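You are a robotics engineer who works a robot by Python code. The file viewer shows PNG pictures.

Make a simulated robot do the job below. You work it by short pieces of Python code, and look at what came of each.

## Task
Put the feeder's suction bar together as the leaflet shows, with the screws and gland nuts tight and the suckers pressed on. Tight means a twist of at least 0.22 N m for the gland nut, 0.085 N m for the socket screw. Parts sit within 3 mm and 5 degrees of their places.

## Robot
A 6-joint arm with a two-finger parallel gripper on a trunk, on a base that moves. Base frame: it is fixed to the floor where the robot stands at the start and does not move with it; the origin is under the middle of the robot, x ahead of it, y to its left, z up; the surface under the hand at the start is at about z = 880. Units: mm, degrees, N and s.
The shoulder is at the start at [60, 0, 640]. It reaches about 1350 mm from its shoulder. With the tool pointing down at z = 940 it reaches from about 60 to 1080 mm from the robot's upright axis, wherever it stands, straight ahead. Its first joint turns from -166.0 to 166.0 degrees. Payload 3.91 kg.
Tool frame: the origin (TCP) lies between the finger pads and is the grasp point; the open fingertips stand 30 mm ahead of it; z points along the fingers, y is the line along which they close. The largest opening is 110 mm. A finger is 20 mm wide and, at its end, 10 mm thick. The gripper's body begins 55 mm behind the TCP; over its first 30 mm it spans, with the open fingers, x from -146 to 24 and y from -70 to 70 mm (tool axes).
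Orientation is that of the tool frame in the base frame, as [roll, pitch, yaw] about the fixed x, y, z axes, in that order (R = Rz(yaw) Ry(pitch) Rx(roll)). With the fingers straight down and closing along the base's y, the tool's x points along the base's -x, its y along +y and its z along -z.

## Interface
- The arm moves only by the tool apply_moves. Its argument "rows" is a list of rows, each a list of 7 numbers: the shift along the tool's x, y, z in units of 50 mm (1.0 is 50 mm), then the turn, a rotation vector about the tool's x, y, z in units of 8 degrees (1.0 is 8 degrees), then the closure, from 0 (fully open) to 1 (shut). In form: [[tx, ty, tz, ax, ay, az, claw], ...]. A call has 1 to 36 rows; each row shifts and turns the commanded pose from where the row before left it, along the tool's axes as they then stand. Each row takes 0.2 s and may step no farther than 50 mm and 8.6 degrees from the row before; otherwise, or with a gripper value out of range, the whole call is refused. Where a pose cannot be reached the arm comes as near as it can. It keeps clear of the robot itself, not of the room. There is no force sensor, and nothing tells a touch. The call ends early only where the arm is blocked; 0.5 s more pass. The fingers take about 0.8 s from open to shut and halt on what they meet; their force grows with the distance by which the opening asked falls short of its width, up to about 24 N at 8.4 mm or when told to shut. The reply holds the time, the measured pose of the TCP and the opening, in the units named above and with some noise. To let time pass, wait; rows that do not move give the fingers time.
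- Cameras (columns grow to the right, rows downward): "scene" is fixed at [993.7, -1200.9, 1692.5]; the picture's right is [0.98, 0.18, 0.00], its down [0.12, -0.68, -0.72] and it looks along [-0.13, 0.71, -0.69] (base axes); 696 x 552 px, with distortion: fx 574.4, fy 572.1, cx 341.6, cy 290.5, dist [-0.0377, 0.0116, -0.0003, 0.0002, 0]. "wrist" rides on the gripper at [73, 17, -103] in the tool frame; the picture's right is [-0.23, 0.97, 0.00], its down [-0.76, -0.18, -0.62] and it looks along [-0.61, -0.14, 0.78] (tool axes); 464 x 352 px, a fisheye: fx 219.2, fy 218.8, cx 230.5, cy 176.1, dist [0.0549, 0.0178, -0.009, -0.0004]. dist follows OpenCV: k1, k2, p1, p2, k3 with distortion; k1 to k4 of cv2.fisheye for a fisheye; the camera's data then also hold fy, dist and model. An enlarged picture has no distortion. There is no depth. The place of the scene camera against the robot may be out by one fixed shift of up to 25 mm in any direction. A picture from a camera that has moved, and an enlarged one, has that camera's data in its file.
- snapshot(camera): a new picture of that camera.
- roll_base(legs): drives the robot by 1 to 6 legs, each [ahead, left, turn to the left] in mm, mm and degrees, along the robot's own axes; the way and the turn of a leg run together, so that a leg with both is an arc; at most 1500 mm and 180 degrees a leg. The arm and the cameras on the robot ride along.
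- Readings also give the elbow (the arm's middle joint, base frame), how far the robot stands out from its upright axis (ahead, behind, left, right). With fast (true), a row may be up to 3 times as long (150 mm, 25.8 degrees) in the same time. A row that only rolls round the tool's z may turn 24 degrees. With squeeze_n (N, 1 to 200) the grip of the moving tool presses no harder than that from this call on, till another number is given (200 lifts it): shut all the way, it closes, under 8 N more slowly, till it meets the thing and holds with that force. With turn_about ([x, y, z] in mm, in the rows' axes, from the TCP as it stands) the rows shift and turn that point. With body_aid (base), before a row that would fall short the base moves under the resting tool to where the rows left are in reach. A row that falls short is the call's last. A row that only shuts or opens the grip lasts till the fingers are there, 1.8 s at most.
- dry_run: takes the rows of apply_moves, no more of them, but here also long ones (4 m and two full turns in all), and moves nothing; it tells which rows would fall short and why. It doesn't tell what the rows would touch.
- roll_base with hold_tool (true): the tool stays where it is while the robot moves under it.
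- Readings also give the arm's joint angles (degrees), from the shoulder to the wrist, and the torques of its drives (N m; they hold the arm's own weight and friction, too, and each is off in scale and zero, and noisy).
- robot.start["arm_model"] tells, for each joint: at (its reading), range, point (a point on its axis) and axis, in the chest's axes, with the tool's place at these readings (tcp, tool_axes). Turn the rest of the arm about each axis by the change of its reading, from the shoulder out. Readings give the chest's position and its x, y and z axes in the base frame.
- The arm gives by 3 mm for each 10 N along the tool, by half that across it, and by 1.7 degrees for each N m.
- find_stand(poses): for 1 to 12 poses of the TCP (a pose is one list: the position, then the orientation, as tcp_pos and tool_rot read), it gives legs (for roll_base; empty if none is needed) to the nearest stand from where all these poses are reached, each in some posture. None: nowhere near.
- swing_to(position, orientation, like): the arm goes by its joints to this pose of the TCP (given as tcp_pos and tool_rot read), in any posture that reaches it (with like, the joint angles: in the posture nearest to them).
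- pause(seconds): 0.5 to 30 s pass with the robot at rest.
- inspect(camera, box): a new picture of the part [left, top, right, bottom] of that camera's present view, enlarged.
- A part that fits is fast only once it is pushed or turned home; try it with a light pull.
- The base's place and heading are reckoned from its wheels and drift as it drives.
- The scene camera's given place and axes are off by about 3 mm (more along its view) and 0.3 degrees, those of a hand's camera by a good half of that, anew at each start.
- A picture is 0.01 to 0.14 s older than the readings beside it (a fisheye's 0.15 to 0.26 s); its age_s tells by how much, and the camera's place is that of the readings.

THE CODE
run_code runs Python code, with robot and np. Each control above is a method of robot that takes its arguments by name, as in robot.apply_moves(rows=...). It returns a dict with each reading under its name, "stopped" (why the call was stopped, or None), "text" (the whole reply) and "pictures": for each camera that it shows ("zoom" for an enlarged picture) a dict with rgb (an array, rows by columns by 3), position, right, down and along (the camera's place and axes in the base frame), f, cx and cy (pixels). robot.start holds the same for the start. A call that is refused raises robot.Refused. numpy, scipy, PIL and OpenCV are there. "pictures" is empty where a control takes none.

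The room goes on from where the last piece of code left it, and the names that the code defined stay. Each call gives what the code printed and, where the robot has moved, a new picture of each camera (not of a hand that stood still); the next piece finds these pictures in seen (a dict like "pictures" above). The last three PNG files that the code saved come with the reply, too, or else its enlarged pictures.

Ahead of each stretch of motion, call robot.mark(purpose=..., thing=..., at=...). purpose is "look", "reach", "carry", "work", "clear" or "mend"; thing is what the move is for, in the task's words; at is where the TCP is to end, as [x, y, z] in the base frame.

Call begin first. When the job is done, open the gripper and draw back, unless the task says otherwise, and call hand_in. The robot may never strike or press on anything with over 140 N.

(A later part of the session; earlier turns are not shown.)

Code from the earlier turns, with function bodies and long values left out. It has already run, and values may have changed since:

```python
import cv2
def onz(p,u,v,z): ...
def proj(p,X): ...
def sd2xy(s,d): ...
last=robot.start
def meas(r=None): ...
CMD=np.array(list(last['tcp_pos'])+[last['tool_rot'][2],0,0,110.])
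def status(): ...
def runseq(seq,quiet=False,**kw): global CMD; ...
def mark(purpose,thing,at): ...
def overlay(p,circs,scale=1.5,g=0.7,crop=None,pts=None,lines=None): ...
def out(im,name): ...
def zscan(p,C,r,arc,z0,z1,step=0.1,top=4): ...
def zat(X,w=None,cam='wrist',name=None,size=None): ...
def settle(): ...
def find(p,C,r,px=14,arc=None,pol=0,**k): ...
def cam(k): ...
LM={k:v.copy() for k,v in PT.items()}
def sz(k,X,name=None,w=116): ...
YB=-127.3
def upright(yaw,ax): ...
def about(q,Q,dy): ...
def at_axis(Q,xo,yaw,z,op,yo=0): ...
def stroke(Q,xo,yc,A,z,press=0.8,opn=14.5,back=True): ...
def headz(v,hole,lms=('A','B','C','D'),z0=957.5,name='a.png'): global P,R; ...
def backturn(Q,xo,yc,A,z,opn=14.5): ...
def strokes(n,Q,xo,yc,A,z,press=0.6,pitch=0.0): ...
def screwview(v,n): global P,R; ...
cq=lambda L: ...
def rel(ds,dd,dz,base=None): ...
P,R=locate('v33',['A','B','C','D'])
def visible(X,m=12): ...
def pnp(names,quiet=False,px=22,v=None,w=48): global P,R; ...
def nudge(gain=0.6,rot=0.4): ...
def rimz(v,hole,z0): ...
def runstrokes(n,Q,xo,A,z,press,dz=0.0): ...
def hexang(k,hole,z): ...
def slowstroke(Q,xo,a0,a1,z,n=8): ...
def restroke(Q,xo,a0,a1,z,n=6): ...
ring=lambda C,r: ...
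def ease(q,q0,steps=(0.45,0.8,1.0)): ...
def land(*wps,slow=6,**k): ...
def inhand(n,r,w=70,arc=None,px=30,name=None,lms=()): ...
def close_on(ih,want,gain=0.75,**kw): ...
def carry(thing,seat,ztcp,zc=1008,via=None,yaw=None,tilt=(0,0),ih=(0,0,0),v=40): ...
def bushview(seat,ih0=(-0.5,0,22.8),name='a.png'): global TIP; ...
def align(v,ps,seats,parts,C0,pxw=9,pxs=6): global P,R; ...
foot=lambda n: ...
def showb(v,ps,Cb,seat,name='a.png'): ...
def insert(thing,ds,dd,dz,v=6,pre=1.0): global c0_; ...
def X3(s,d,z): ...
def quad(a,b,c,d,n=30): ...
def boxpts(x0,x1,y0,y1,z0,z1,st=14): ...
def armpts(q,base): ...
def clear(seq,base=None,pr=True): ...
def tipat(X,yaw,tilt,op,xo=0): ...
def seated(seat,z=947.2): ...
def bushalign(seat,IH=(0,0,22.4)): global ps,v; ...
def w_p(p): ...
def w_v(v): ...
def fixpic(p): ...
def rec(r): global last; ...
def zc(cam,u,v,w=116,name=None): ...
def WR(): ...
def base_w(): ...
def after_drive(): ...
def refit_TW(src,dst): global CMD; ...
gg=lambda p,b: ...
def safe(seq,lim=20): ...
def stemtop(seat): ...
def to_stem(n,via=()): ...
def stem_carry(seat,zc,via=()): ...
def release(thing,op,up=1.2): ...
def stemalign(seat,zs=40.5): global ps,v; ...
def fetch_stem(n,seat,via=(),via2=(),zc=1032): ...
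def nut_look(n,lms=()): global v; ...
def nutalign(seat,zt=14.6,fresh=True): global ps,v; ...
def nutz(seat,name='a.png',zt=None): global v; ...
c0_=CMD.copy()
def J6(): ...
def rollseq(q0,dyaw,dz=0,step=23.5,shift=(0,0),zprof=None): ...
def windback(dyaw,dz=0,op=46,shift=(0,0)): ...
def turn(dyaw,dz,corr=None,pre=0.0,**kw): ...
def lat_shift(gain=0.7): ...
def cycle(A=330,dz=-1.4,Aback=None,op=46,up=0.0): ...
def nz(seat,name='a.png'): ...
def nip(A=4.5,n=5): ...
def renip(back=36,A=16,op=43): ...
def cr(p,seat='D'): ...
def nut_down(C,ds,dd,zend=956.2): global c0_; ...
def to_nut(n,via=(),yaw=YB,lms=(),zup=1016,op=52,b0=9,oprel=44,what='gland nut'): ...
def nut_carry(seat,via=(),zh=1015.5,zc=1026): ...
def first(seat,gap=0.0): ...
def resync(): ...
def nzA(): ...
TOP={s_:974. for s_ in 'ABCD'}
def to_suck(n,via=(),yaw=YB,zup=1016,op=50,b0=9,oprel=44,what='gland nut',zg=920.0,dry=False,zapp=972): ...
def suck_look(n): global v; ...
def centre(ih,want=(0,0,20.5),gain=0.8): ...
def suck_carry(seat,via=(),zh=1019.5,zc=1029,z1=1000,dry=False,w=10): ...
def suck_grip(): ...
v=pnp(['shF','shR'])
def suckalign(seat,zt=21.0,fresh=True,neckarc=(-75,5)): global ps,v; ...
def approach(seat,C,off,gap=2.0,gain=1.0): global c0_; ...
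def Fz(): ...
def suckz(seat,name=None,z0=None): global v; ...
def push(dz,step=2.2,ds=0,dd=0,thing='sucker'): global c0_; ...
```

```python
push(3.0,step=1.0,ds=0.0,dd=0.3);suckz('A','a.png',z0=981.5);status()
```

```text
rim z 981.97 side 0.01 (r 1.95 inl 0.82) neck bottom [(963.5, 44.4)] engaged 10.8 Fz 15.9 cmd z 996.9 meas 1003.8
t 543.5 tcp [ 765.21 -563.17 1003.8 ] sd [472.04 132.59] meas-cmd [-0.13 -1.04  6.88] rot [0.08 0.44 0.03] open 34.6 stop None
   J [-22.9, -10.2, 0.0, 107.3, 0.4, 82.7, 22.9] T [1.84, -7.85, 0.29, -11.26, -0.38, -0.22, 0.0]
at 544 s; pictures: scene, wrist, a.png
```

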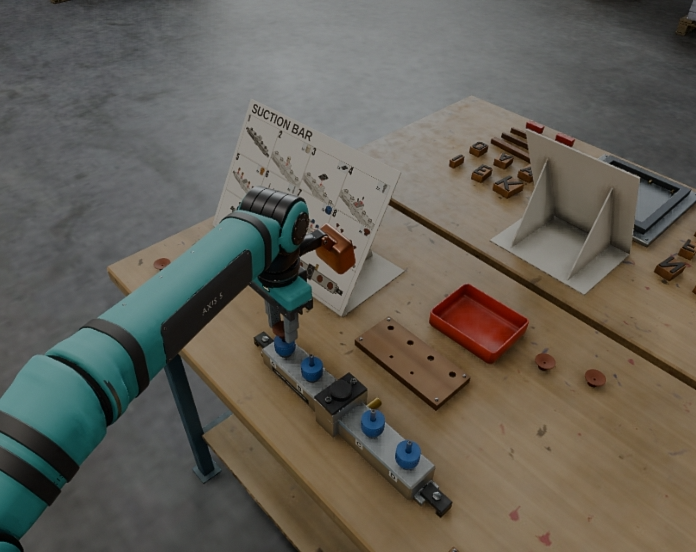

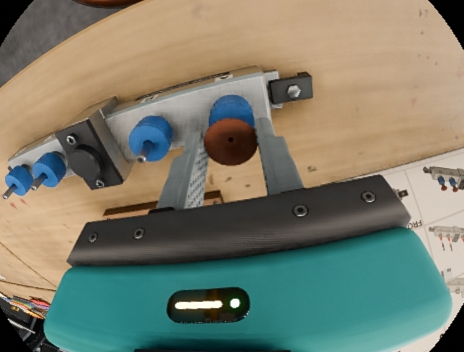

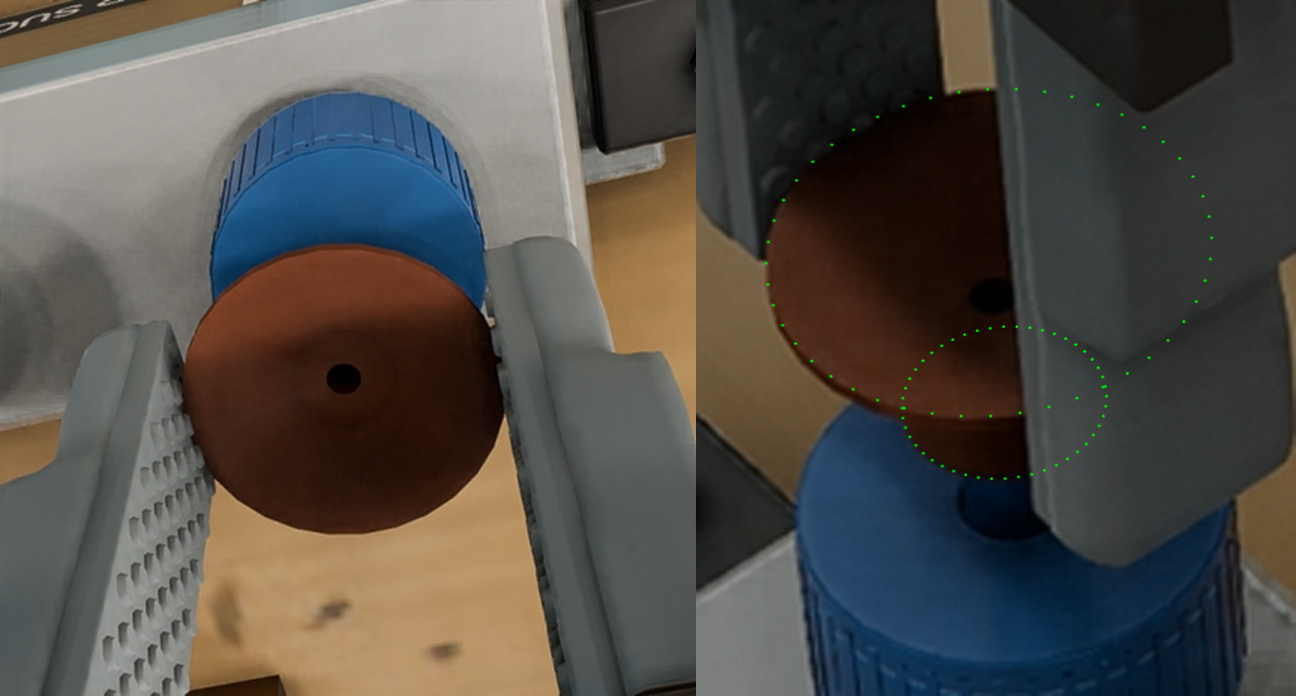

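```python
push(-6.3,step=2.2);zr=suckz('A','a.png',z0=983);status()
for i in range(3):
    if Fz()<-2.5: break
    push(-2.5,step=1.3);zr=suckz('A','a.png',z0=zr+2.5);status()
```

```text
rim z 982.45 side 0.43 (r 1.90 inl 0.96) neck bottom [(964.2, 43.9)] engaged 10.4 Fz 1.7 cmd z 1003.2 meas 1003.4
t 544.9 tcp [ 766.91 -562.94 1003.4 ] sd [473.25 133.8 ] meas-cmd [ 1.56 -0.81  0.18] rot [-0.12  0.34  0.03] open 34.6 stop None
   J [-22.9, -10.1, 0.0, 107.2, 0.3, 83.0, 23.0] T [1.38, -15.43, 0.29, -19.12, -0.24, -0.36, 0.0]
rim z 985.49 side 0.62 (r 1.93 inl 0.93) neck bottom [(967.3, 48.2)] engaged 7.3 Fz -0.6 cmd z 1005.7 meas 1005.7
t 546.1 tcp [ 766.3  -562.45 1005.7 ] sd [472.47 133.82] meas-cmd [ 0.96 -0.32 -0.02] rot [-0.2   0.4   0.03] open 34.6 stop None
   J [-22.9, -10.1, 0.0, 106.9, 0.3, 83.3, 22.9] T [1.63, -15.64, 0.34, -20.45, -0.28, -0.44, -0.01]
rim z 987.35 side 0.70 (r 1.91 inl 1.00) neck bottom [(969.2, 50.8)] engaged 5.4 Fz -0.5 cmd z 1008.2 meas 1007.6
t 547.3 tcp [ 767.69 -561.73 1007.6 ] sd [473.13 135.24] meas-cmd [ 2.35  0.4  -0.62] rot [-0.2   0.4   0.03] open 34.6 stop None
   J [-22.9, -10.1, 0.0, 106.7, 0.3, 83.5, 22.9] T [1.78, -15.72, 0.28, -20.41, -0.23, -0.43, -0.05]
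rim z 987.66 side 0.76 (r 1.89 inl 0.95) neck bottom [(969.5, 47.7)] engaged 5.1 Fz -4.3 cmd z 1010.7 meas 1007.8
t 548.4 tcp [ 767.79 -561.63 1007.8 ] sd [473.15 135.38] meas-cmd [ 2.45  0.5  -2.92] rot [-0.2   0.4   0.03] open 34.6 stop None
   J [-22.9, -10.1, 0.0, 106.7, 0.3, 83.6, 22.9] T [1.47, -18.26, 0.2, -22.73, -0.33, -0.62, -0.02]
at 548 s; pictures: scene, wrist, a.png
```

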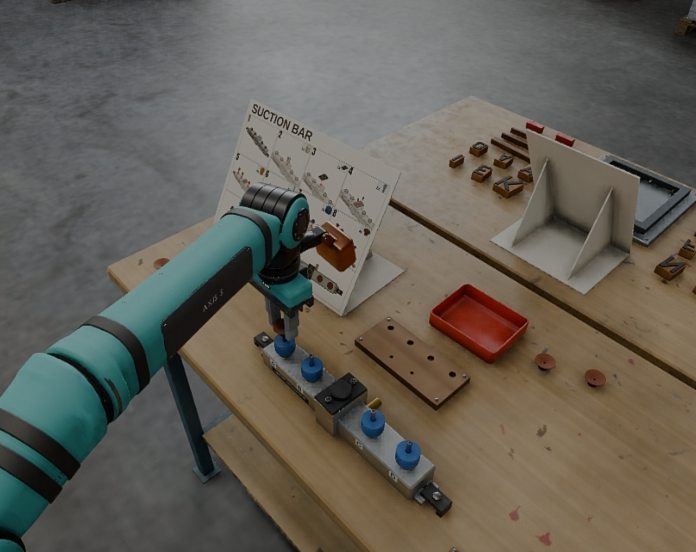

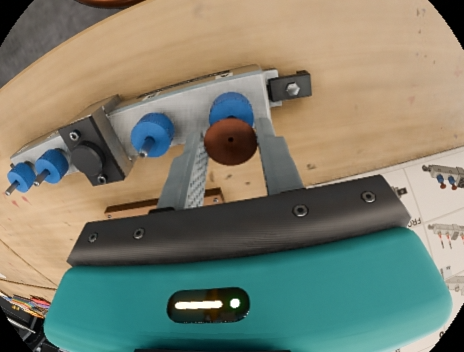

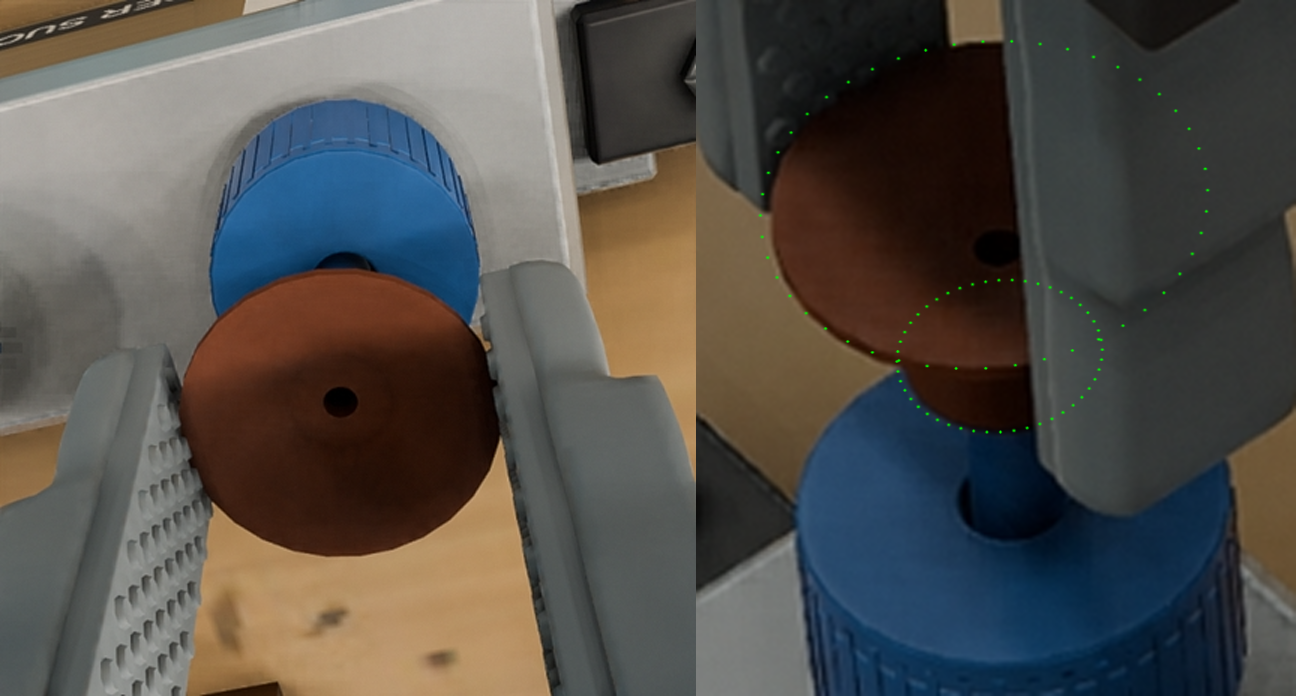

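```python
push(8.2,step=2.8,ds=-0.5,dd=-0.4);zr=suckz('A',z0=982.5);status();assert zr<983.2
TOP['A']=983.
resync()
ih=to_suck('k1',via=[np.r_[sd2xy(330,118),1020]],zup=1023,oprel=47,op=52,what='sucker',b0=7)
```

```text
rim z 982.38 side 0.30 (r 1.90 inl 0.91) neck bottom [(964.1, 44.4)] engaged 10.4 Fz 2.0 cmd z 1002.5 meas 1003.8
t 549.9 tcp [ 765.99 -561.76 1003.8 ] sd [471.8  134.19] meas-cmd [1.29 0.39 1.28] rot [-0.12  0.34 -0.07] open 34.6 stop None
   J [-22.9, -10.1, 0.0, 107.3, 0.3, 82.9, 23.0] T [1.75, -14.19, 0.09, -18.78, -0.13, -0.22, 0.0]
  F t,r -0.9 -0.5
resync [1.58 0.45 0.79]
15 rows {('hand', 'leaf'): (58, 14), ('fingers', 'bench'): (11, 14), ('fingers', 'bar'): (44, 0)}
[[472.0, 134.0, 1015.0, -127.0, 47.0], [442.0, 131.0, 1022.0, -127.0, 47.0], [404.0, 126.0, 1022.0, -127.0, 52.0], [365.0, 122.0, 1021.0, -127.0, 52.0], [327.0, 118.0, 1017.0, -127.0, 52.0], [288.0, 115.0, 1012.0, -127.0, 52.0], [250.0, 112.0, 1004.0, -127.0, 52.0], [212.0, 109.0, 997.0, -127.0, 52.0], [174.0, 106.0, 989.0, -127.0, 52.0], [136.0, 103.0, 981.0, -127.0, 52.0], [99.0, 100.0, 971.0, -127.0, 52.0], [88.0, 99.0, 940.0, -127.0, 52.0], [88.0, 99.0, 928.0, -127.0, 52.0], [88.0, 99.0, 923.0, -127.0, 52.0], [88.0, 99.0, 920.0, -127.0, 52.0]]
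t 554.9 tcp [ 441.19 -356.42  920.1 ] sd [89.12 99.36] meas-cmd [0.93 0.04 0.1 ] rot [ 0.02 -0.14 -0.07] open 52.3 stop None
   J [-54.1, 11.7, 0.0, 91.9, -0.1, 76.1, 54.2] T [1.22, -37.1, 0.17, -19.67, -0.08, -0.24, -0.01]
u166 [] P [ 441.1  -356.45  919.32] err s,d,z [ 0.65  0.52 -0.68] rot [ 0.09 -0.07 -0.03] res 0.00
rim [0.53 0.99 0.  ] 17.92 0.93 [-0.55  0.83 20.36]
by size [-0.7   0.79 20.63]
hole r 1.9397283625113348 1.0 depth 5.4652610189385396 side 0.0011555252941714
at 555 s; pictures: scene, wrist, c.png
```

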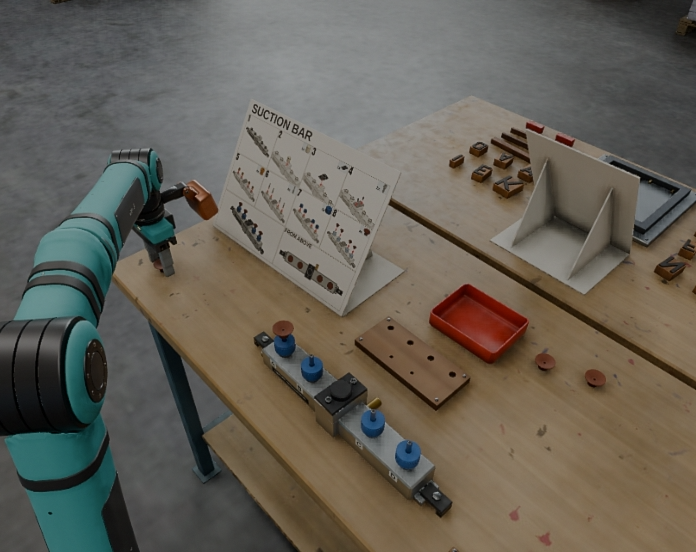

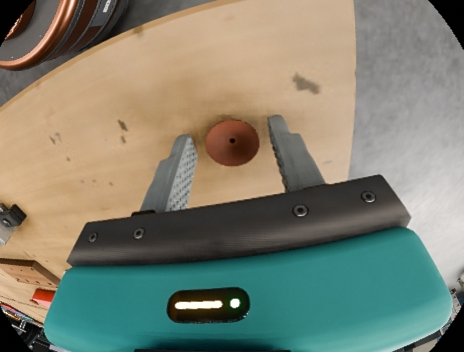

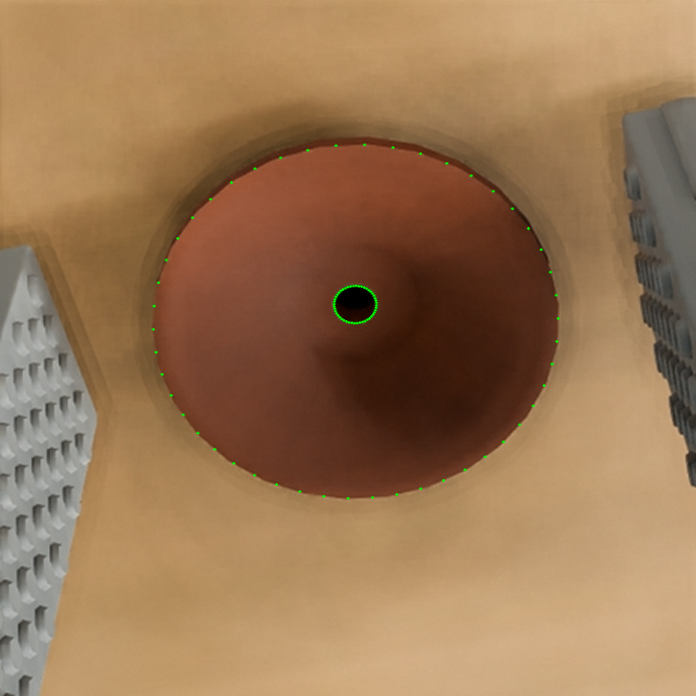

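```python
nudge(0.7);centre(ih,want=(0.3,0,20.5));ih=suck_look('k1')
assert abs(ih[1])<0.6 and abs(ih[0])<2
suck_grip()
suck_carry('B',via=[np.r_[sd2xy(370,122),1032,YB]],z1=990,zc=1032,zh=1018.5)
C,off=suckalign('B',zt=20.3)
```

```text
u167 [] P [ 442.18 -355.3   921.  ] err s,d,z [1.   0.99 1.46] rot [ 0.07 -0.06 -0.07] res 0.00
rim [1.26 1.1  0.  ] 18.08 0.93 [ 0.51  0.48 22.03]
by size [ 0.99  0.58 21.16]
hole r 1.956890619384782 1.0 depth 5.513880339380453 side 0.0020899452001479357
gripped 34.3
17 rows {('fingers', 'bench'): (22, 0), ('fingers', 'bar'): (38, 16)}
[[88.0, 100.0, 932.0, -127.0], [93.0, 100.0, 967.0, -127.0], [120.0, 102.0, 993.0, -127.0], [158.0, 105.0, 1000.0, -127.0], [196.0, 108.0, 1006.0, -127.0], [234.0, 111.0, 1012.0, -127.0], [273.0, 114.0, 1017.0, -127.0], [311.0, 117.0, 1023.0, -127.0], [349.0, 120.0, 1028.0, -127.0], [388.0, 123.0, 1031.0, -127.0], [427.0, 126.0, 1032.0, -127.0], [465.0, 128.0, 1032.0, -127.0], [504.0, 131.0, 1032.0, -127.0], [539.0, 133.0, 1032.0, -127.0], [545.0, 133.0, 1022.0, -127.0], [545.0, 133.0, 1020.0, -127.0], [545.0, 133.0, 1018.0, -127.0]]
t 561.9 tcp [ 824.67 -608.11 1018.5 ] sd [546.57 133.13] meas-cmd [ 1.48 -1.14  0.  ] rot [ 0.12  0.16 -0.07] open 34.3 stop None
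   J [-14.8, -12.6, 0.0, 107.8, 0.1, 84.7, 14.9] T [1.19, -13.34, 0.17, -19.82, 0.12, -0.4, -0.01]
u168 ['shR'] P [ 823.66 -607.18 1018.91] err s,d,z [0.5  0.12 0.41] rot [ 0.14  0.14 -0.04] res 0.05
hole in hand [ 1.2   0.03 25.8 ] 1.9137748329954583 1.0
  res [-0.   0.7  0.  -1.4 -0.1 -0.1 -0.3 -0.2  1.3 -0.8  0.2  0.3] [('w', 'seat', 0.64), ('w', 5.5, 1.0), ('s', 5.5, 1.0), ('w', 0, 0.94), ('s', 18.4, 1.0)]
  C [ 822.74 -608.37  998.62] in hand [ 1.63  0.15 19.85] hand err [ 0.7  -0.25 -0.03]
rim [-0.05 -0.03] neck [-0.01 -0.22] 1.0 hole [ 0.03 -0.  ]
off [ 0.5  -1.38] gap 5.820210331965882
at 562 s; pictures: scene, wrist, c.png, a.png
```

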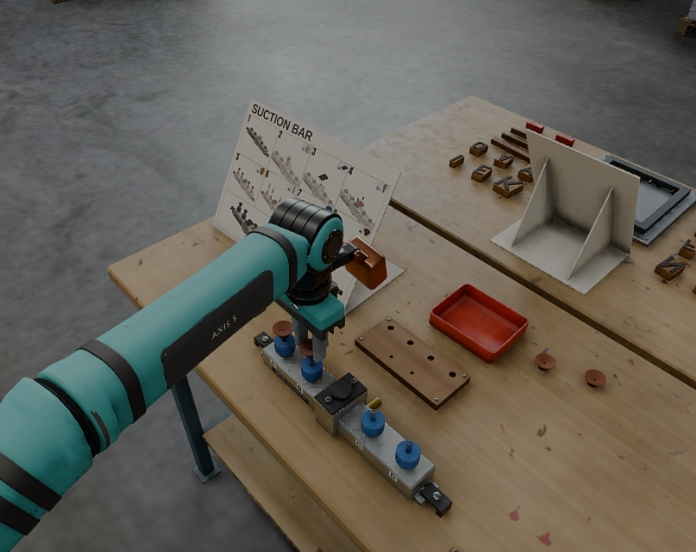

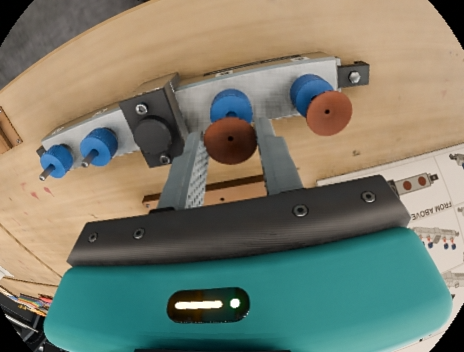

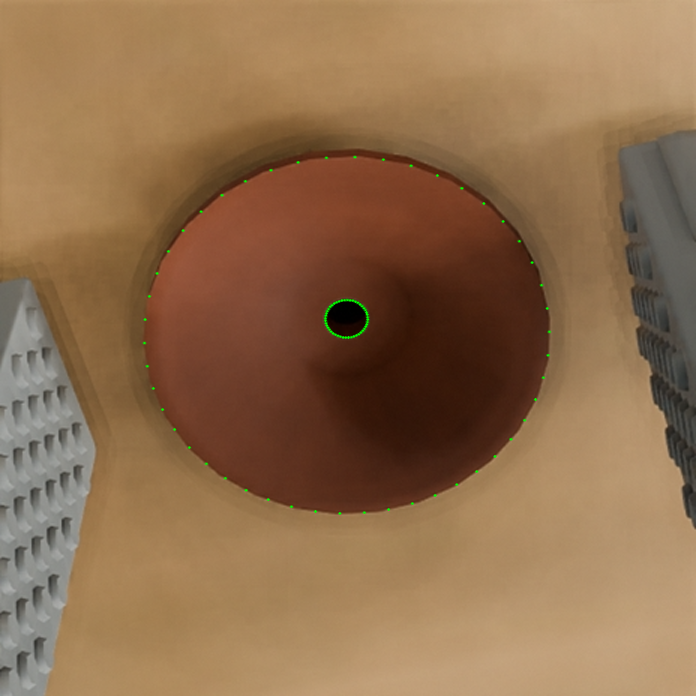

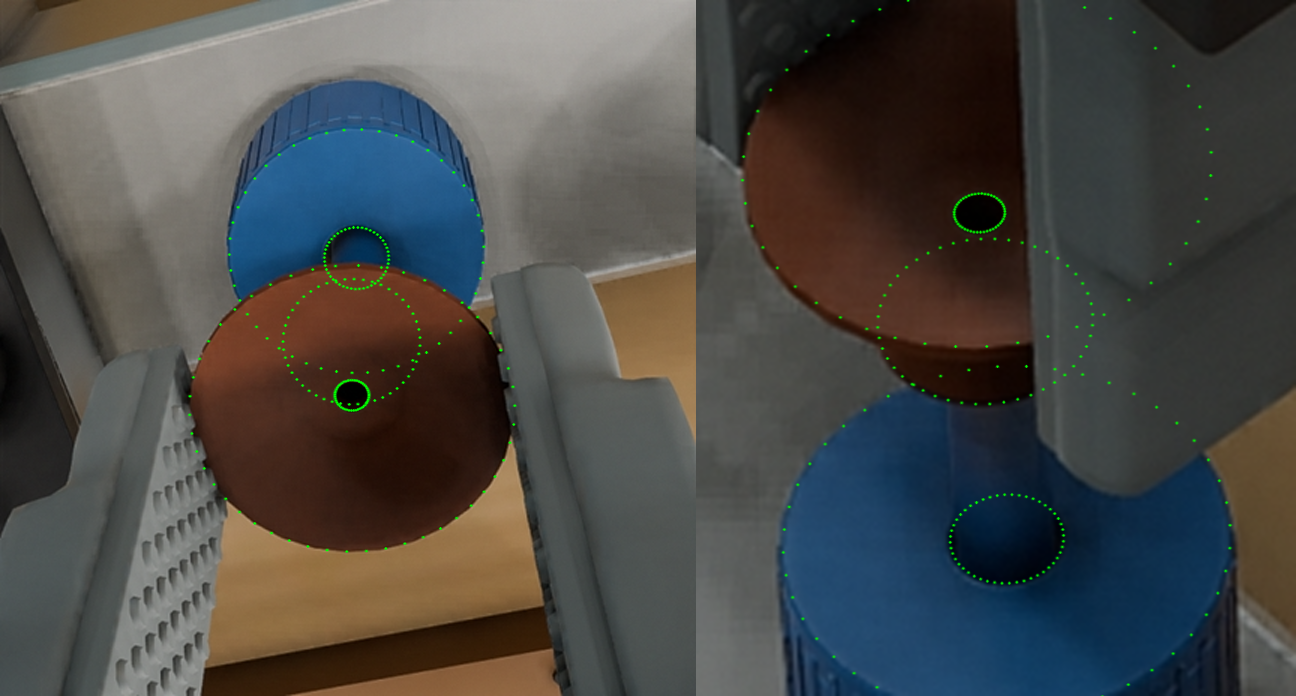

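```python
def slide_on(seat,C,ds,dd,zend=983.6):
    global c0_
    CMD[:3]=P;c0_=CMD.copy();g=C[2]-992.8
    zs=[C[2]-0.25*g,C[2]-0.6*g,992.9,991.4,989.3,986.6,zend];fr=[0.7,1,1,1,1,1,1]
    seq=np.array([rel(ds*f,dd*f,z-C[2]) for z,f in zip(zs,fr)]);mark('work','sucker',seq[-1]);runseq(seq,quiet=True);settle()
    zr=suckz(seat,'a.png');status();return zr
zr=slide_on('B',C,-0.7,1.35)
```

```text
rim z 982.48 side -0.97 (r 1.91 inl 1.00) neck bottom [(963.7, 35.5)] engaged 10.3 Fz 2.9 cmd z 1003.5 meas 1003.4
t 564.4 tcp [ 823.64 -606.33 1003.4 ] sd [544.67 133.92] meas-cmd [-0.51 -0.61 -0.05] rot [ 0.22 -0.04 -0.07] open 34.3 stop None
   J [-14.9, -12.6, 0.0, 109.4, 0.0, 82.9, 15.0] T [0.82, -12.1, 0.52, -17.71, 0.38, 0.2, -0.03]
at 564 s; pictures: scene, wrist, a.png
```

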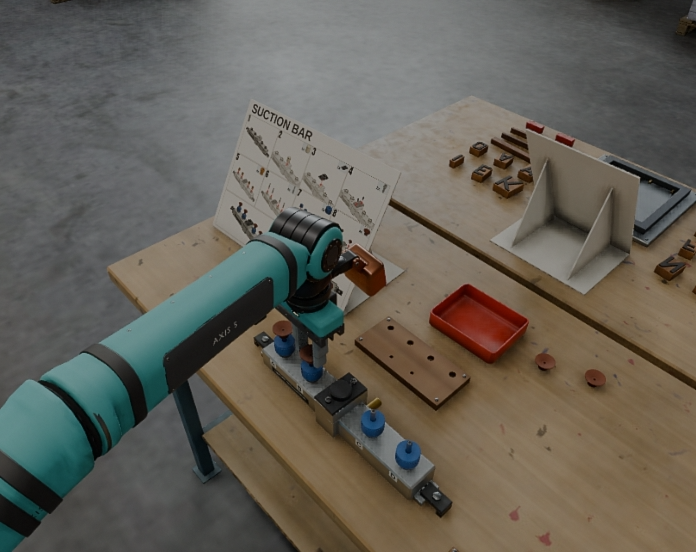

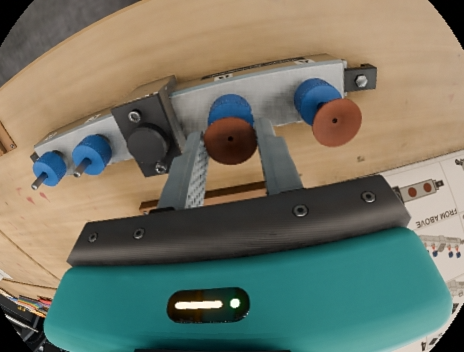

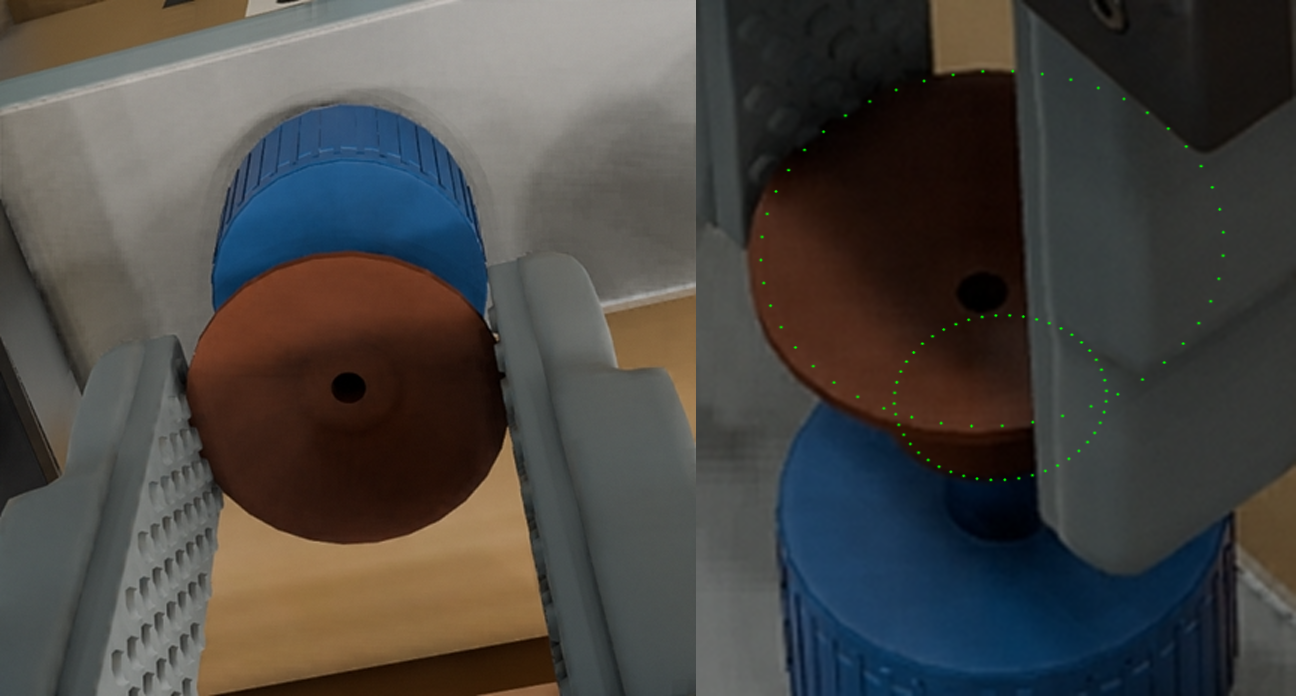

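```python
def press_pull(seat,ds=0,dd=0,dz=None):
    dz=(17-max(Fz(),0))/2.8+0.3 if dz is None else dz
    push(dz,step=1.4,ds=ds,dd=dd);z1=suckz(seat,z0=982);F1=Fz()
    assert z1<983.0 and F1>10,(z1,F1)
    push(-(F1/2.7+5.5+1.7),step=2.6);z2=suckz(seat,'a.png',z0=987.5);status()
    return z1,z2
press_pull('B',0.4,0.6)
```

```text
rim z 982.45 side -0.60 (r 1.91 inl 1.00) neck bottom [(963.8, 37.6)] engaged 10.4 Fz 16.8 cmd z 998.1 meas 1003.2
rim z 988.06 side -0.38 (r 1.91 inl 1.00) neck bottom [(969.6, 49.2)] engaged 4.7 Fz -6.2 cmd z 1011.5 meas 1008.4
t 568.0 tcp [ 824.93 -605.61 1008.4 ] sd [545.26 135.27] meas-cmd [ 0.09 -0.12 -3.13] rot [-0.24  0.18 -0.07] open 34.3 stop None
   J [-14.9, -12.4, 0.0, 108.7, 0.0, 83.8, 15.0] T [0.96, -16.55, 0.23, -23.98, 0.17, -0.82, 0.03]
at 568 s; pictures: scene, wrist, a.png
```

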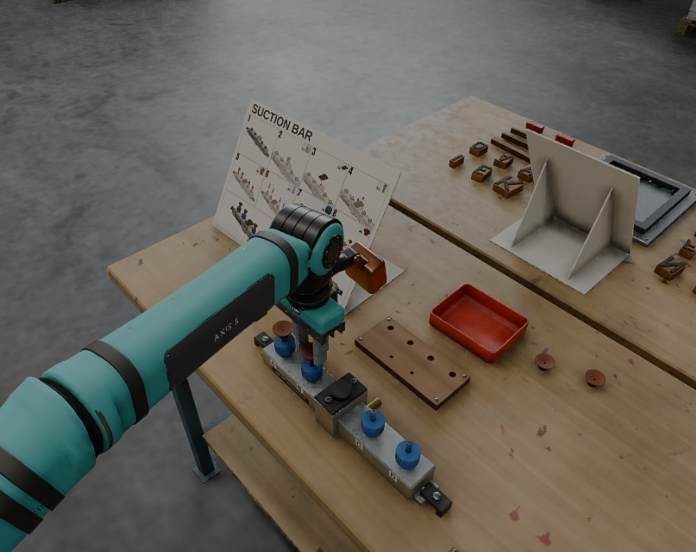

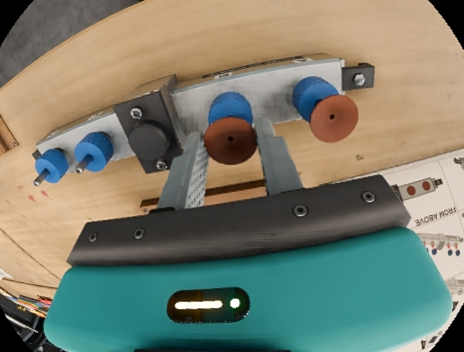

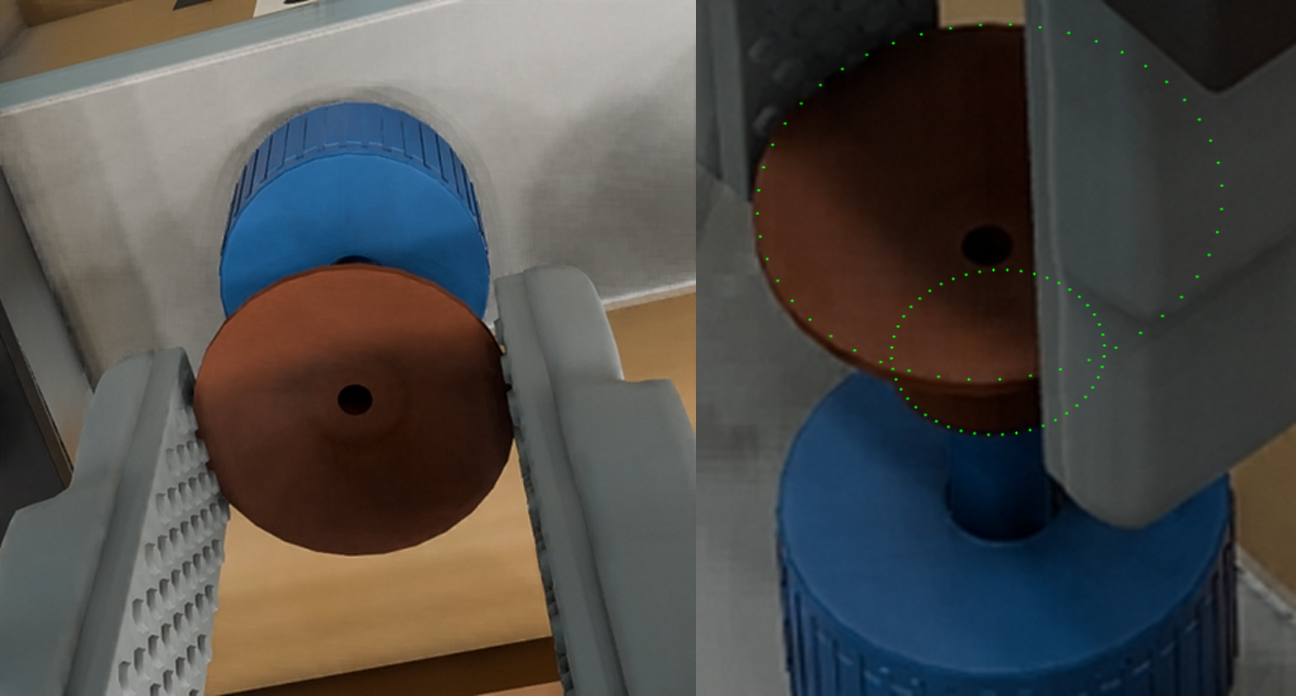

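```python
def set_down(seat):
    push(-Fz()/2.7+5.6+0.8,step=2.9);zr=suckz(seat,z0=982.5);status();assert zr<983.2
    TOP[seat]=983.;resync()
set_down('B')
ih=to_suck('k3',via=[np.r_[sd2xy(610,225),1021]],zup=1023,oprel=47,op=50,what='sucker',b0=7)
```

```text
rim z 982.69 side -0.85 (r 1.92 inl 1.00) neck bottom [(963.9, 37.0)] engaged 10.1 Fz 2.4 cmd z 1002.8 meas 1003.4
t 569.4 tcp [ 823.94 -606.33 1003.4 ] sd [544.91 134.1 ] meas-cmd [-0.9  -0.84  0.55] rot [ 0.08 -0.06  0.03] open 34.3 stop None
   J [-14.9, -12.5, 0.0, 109.3, 0.0, 83.0, 15.0] T [0.76, -12.41, 0.35, -18.3, 0.29, -0.04, -0.04]
  F t,r 0.9 0.2
resync [-1.17 -0.79 -0.08]
15 rows {('fingers', 'bench'): (10, 14), ('fingers', 'tray'): (17, 14), ('fingers', 'stems'): (31, 6), ('fingers', 'bar'): (31, 0)}
[[545.0, 135.0, 1016.0, -127.0, 47.0], [564.0, 162.0, 1022.0, -127.0, 50.0], [589.0, 195.0, 1022.0, -127.0, 50.0], [612.0, 229.0, 1019.0, -127.0, 50.0], [636.0, 262.0, 1014.0, -127.0, 50.0], [659.0, 296.0, 1007.0, -127.0, 50.0], [683.0, 329.0, 1001.0, -127.0, 50.0], [706.0, 363.0, 994.0, -127.0, 50.0], [729.0, 396.0, 987.0, -127.0, 50.0], [752.0, 430.0, 981.0, -127.0, 50.0], [775.0, 463.0, 973.0, -127.0, 50.0], [784.0, 475.0, 942.0, -127.0, 50.0], [784.0, 475.0, 928.0, -127.0, 50.0], [784.0, 475.0, 923.0, -127.0, 50.0], [784.0, 475.0, 920.0, -127.0, 50.0]]
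t 573.9 tcp [1223.5  -483.04  919.3 ] sd [786.85 475.15] meas-cmd [ 2.46 -1.62 -0.7 ] rot [-0.   -0.    0.03] open 50.0 stop None
   J [8.8, 20.4, 0.0, 79.8, 0.1, 79.6, -8.7] T [1.3, -45.36, 0.33, -19.89, 0.09, -0.33, -0.01]
u169 [] P [1222.34 -482.21  918.83] err s,d,z [ 1.51  0.16 -1.17] rot [ 0.05  0.01 -0.03] res 0.00
rim [-0.28  0.62  0.  ] 17.94 0.99 [-0.16  2.09 19.93]
by size [-0.25  2.08 20.09]
hole r 1.9393490035436298 1.0 depth 5.464509824084905 side 0.0004030861425651233
at 574 s; pictures: scene, wrist, c.png
```

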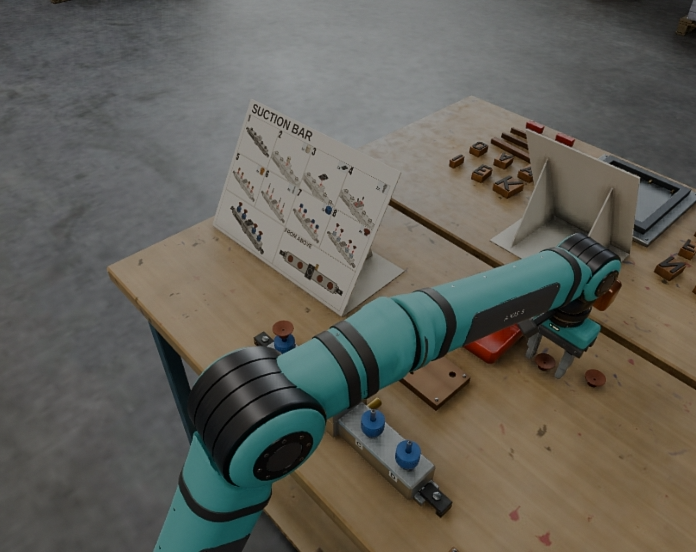

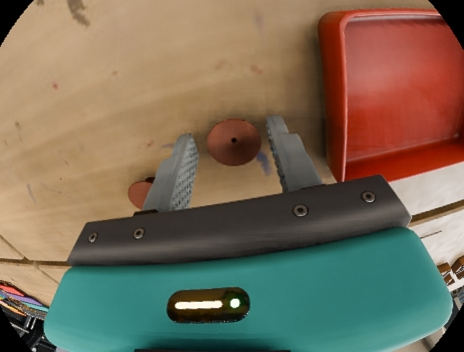

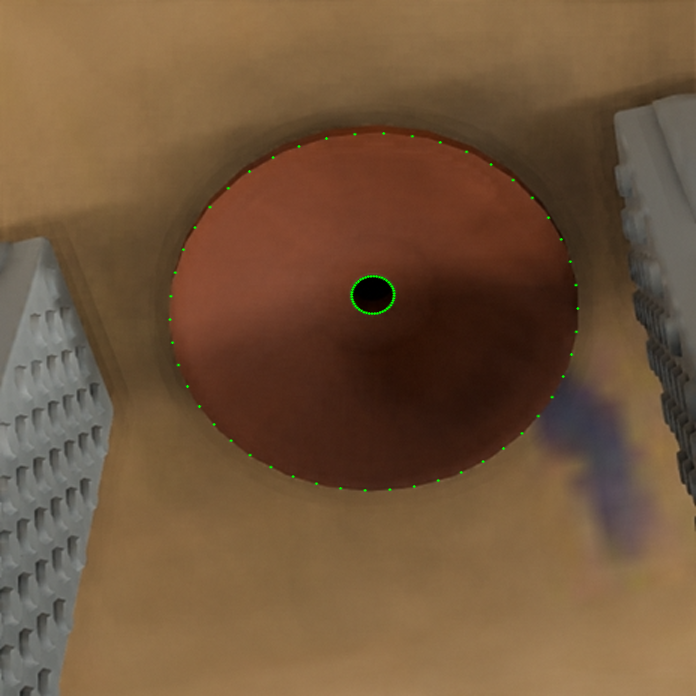

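```python
nudge(0.7);centre(ih,want=(0.0,0,20.3),gain=0.95);ih=suck_look('k3')
assert abs(ih[1])<0.7 and abs(ih[0])<2
suck_grip()
suck_carry('C',via=[],z1=1005,zc=1028,zh=1018.5)
C,off=suckalign('C',zt=20.0,neckarc=(-75,15))
```

```text
u170 [] P [1221.05 -481.68  918.81] err s,d,z [ 1.09 -0.49 -0.54] rot [ 0.07  0.05 -0.02] res 0.00
rim [0.87 0.36 0.  ] 17.99 0.99 [-0.99 -0.34 19.91]
by size [-0.88 -0.31 19.73]
hole r 1.9447788902325198 1.0 depth 5.475107852236665 side -0.0027040748572529916
gripped 34.8
15 rows {('fingers', 'bench'): (21, 0), ('fingers', 'tray'): (27, 0), ('fingers', 'stems'): (52, 6), ('fingers', 'bar'): (38, 14)}
[[783.0, 475.0, 931.0, -127.0], [783.0, 475.0, 964.0, -127.0], [779.0, 459.0, 997.0, -127.0], [769.0, 426.0, 1008.0, -127.0], [759.0, 390.0, 1011.0, -127.0], [749.0, 354.0, 1013.0, -127.0], [740.0, 318.0, 1016.0, -127.0], [730.0, 282.0, 1018.0, -127.0], [720.0, 246.0, 1020.0, -127.0], [710.0, 210.0, 1023.0, -127.0], [700.0, 174.0, 1025.0, -127.0], [691.0, 142.0, 1027.0, -127.0], [689.0, 134.0, 1022.0, -127.0], [689.0, 134.0, 1020.0, -127.0], [689.0, 134.0, 1018.0, -127.0]]
t 580.0 tcp [ 936.4  -692.71 1018.1 ] sd [686.71 134.03] meas-cmd [-1.58  1.28 -0.4 ] rot [-0.08  0.06 -0.07] open 34.8 stop None
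   J [2.8, -14.0, 0.0, 109.1, 0.1, 84.9, -2.7] T [1.29, -11.69, 0.38, -20.44, 0.06, -0.35, 0.0]
u171 ['shF', 'shR'] P [ 935.94 -693.34 1017.5 ] err s,d,z [-2.01 -0.73 -1.  ] rot [-0.09  0.12  0.01] res 0.16
hole in hand [-1.09 -0.15 25.5 ] 1.923482698094082 1.0
  skip seat 0.5
  res [ 0.1  0.  -0.2  0.6 -0.   0.   0.1 -0.5 -0.1 -0.2  0.   0.1] [('w', 5.5, 1.0), ('s', 5.5, 1.0), ('w', 0, 0.92), ('s', 18.4, 0.83)]
  C [ 936.17 -692.99  998.66] in hand [-0.44  0.   18.82] hand err [-2.03  0.67 -1.02]
rim [ 0.   -0.22] neck [ 0.03 -0.05] 0.87 hole [-0.05  0.08]
off [-2.04 -0.31] gap 5.857895475921055
at 580 s; pictures: scene, wrist, c.png, a.png
```

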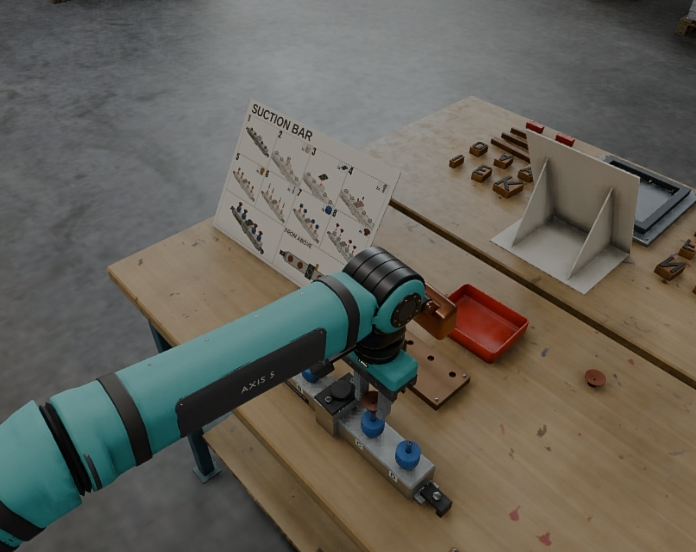

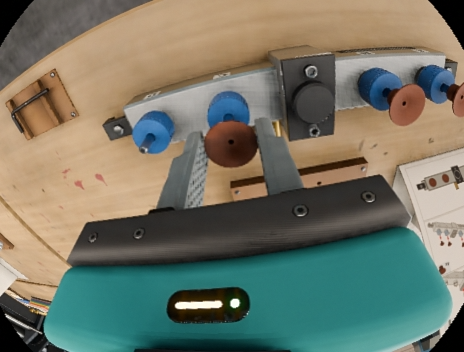

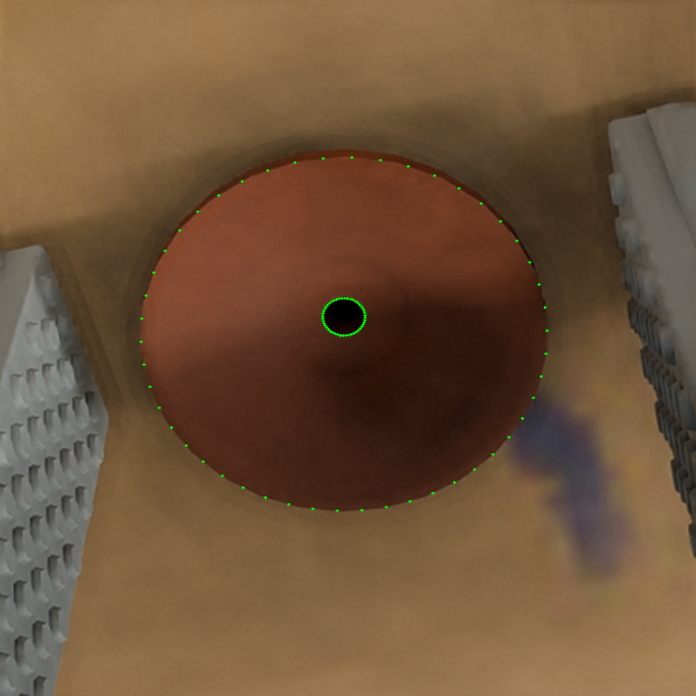

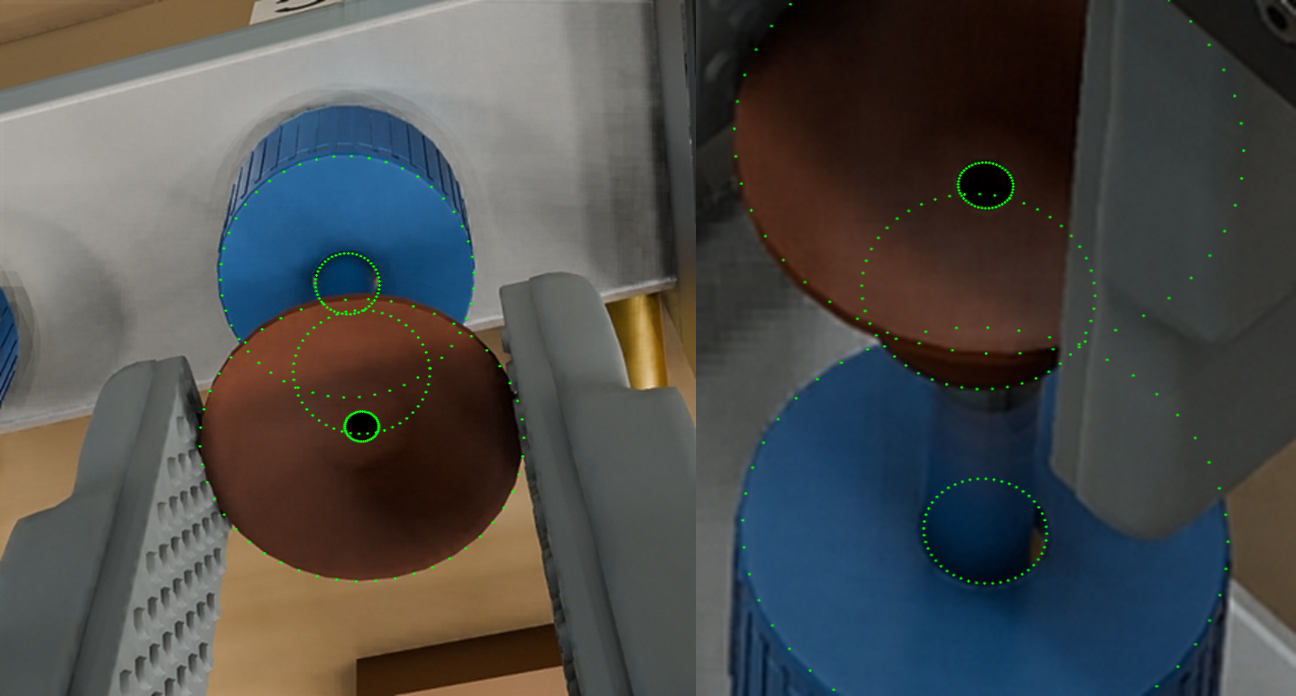

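```python
zr=slide_on('C',C,1.75,0.15)
```

```text
rim z 983.78 side 0.52 (r 1.90 inl 1.00) neck bottom [(965.6, 36.3)] engaged 9.0 Fz 2.4 cmd z 1002.4 meas 1003.0
t 582.2 tcp [ 938.92 -694.07 1003.  ] sd [689.54 134.48] meas-cmd [1.49 0.19 0.58] rot [-0.08  0.06 -0.07] open 34.8 stop None
   J [3.2, -13.9, 0.0, 110.5, 0.1, 83.4, -3.1] T [1.18, -10.58, 0.48, -18.84, -0.03, -0.42, 0.0]
at 582 s; pictures: scene, wrist, a.png
```

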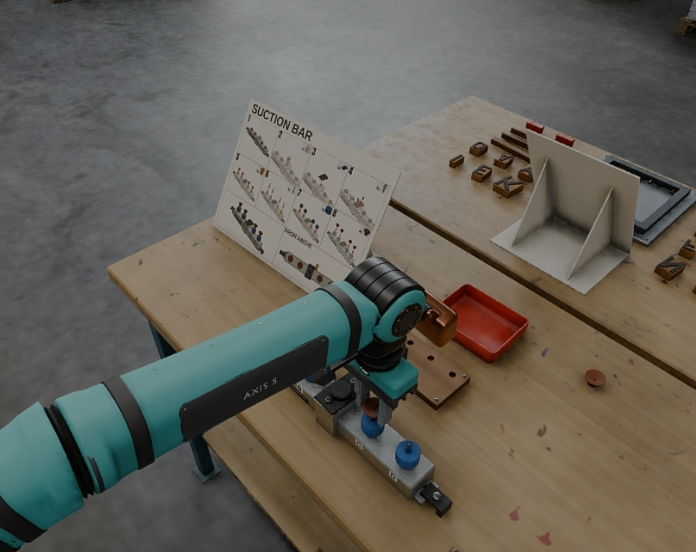

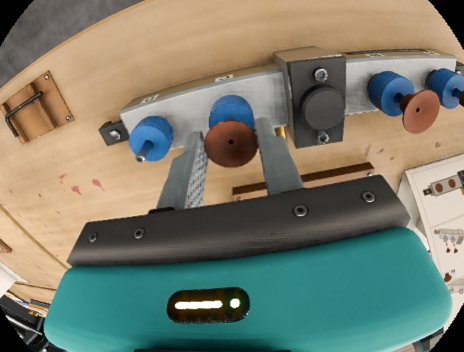

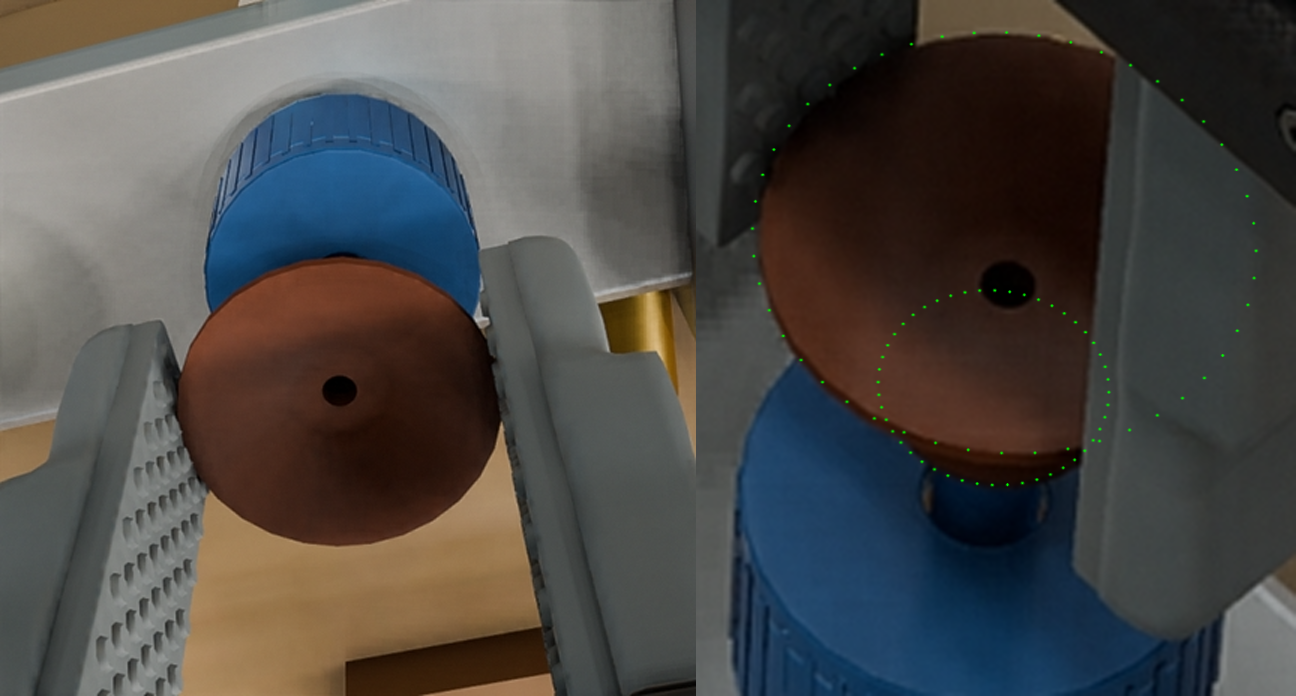

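```python
press_pull('C',-0.3,-0.2,dz=6.5)
```

```text
rim z 983.09 side -0.59 (r 1.88 inl 1.00) neck bottom [(964.2, 34.6)] engaged 9.7 Fz 13.2 cmd z 995.9 meas 1002.2
Traceback (most recent call last):
  File "code174", line 1, in <module>
    press_pull('C',-0.3,-0.2,dz=6.5)
    ~~~~~~~~~~^^^^^^^^^^^^^^^^^^^^^^
  File "code170", line 4, in press_pull
    assert z1<983.0 and F1>10,(z1,F1)
           ^^^^^^^^^^^^^^^^^^
AssertionError: (np.float64(983.0926782862047), 13.23259259259259)
at 584 s; pictures: scene, wrist, 1188_zoom.png
```

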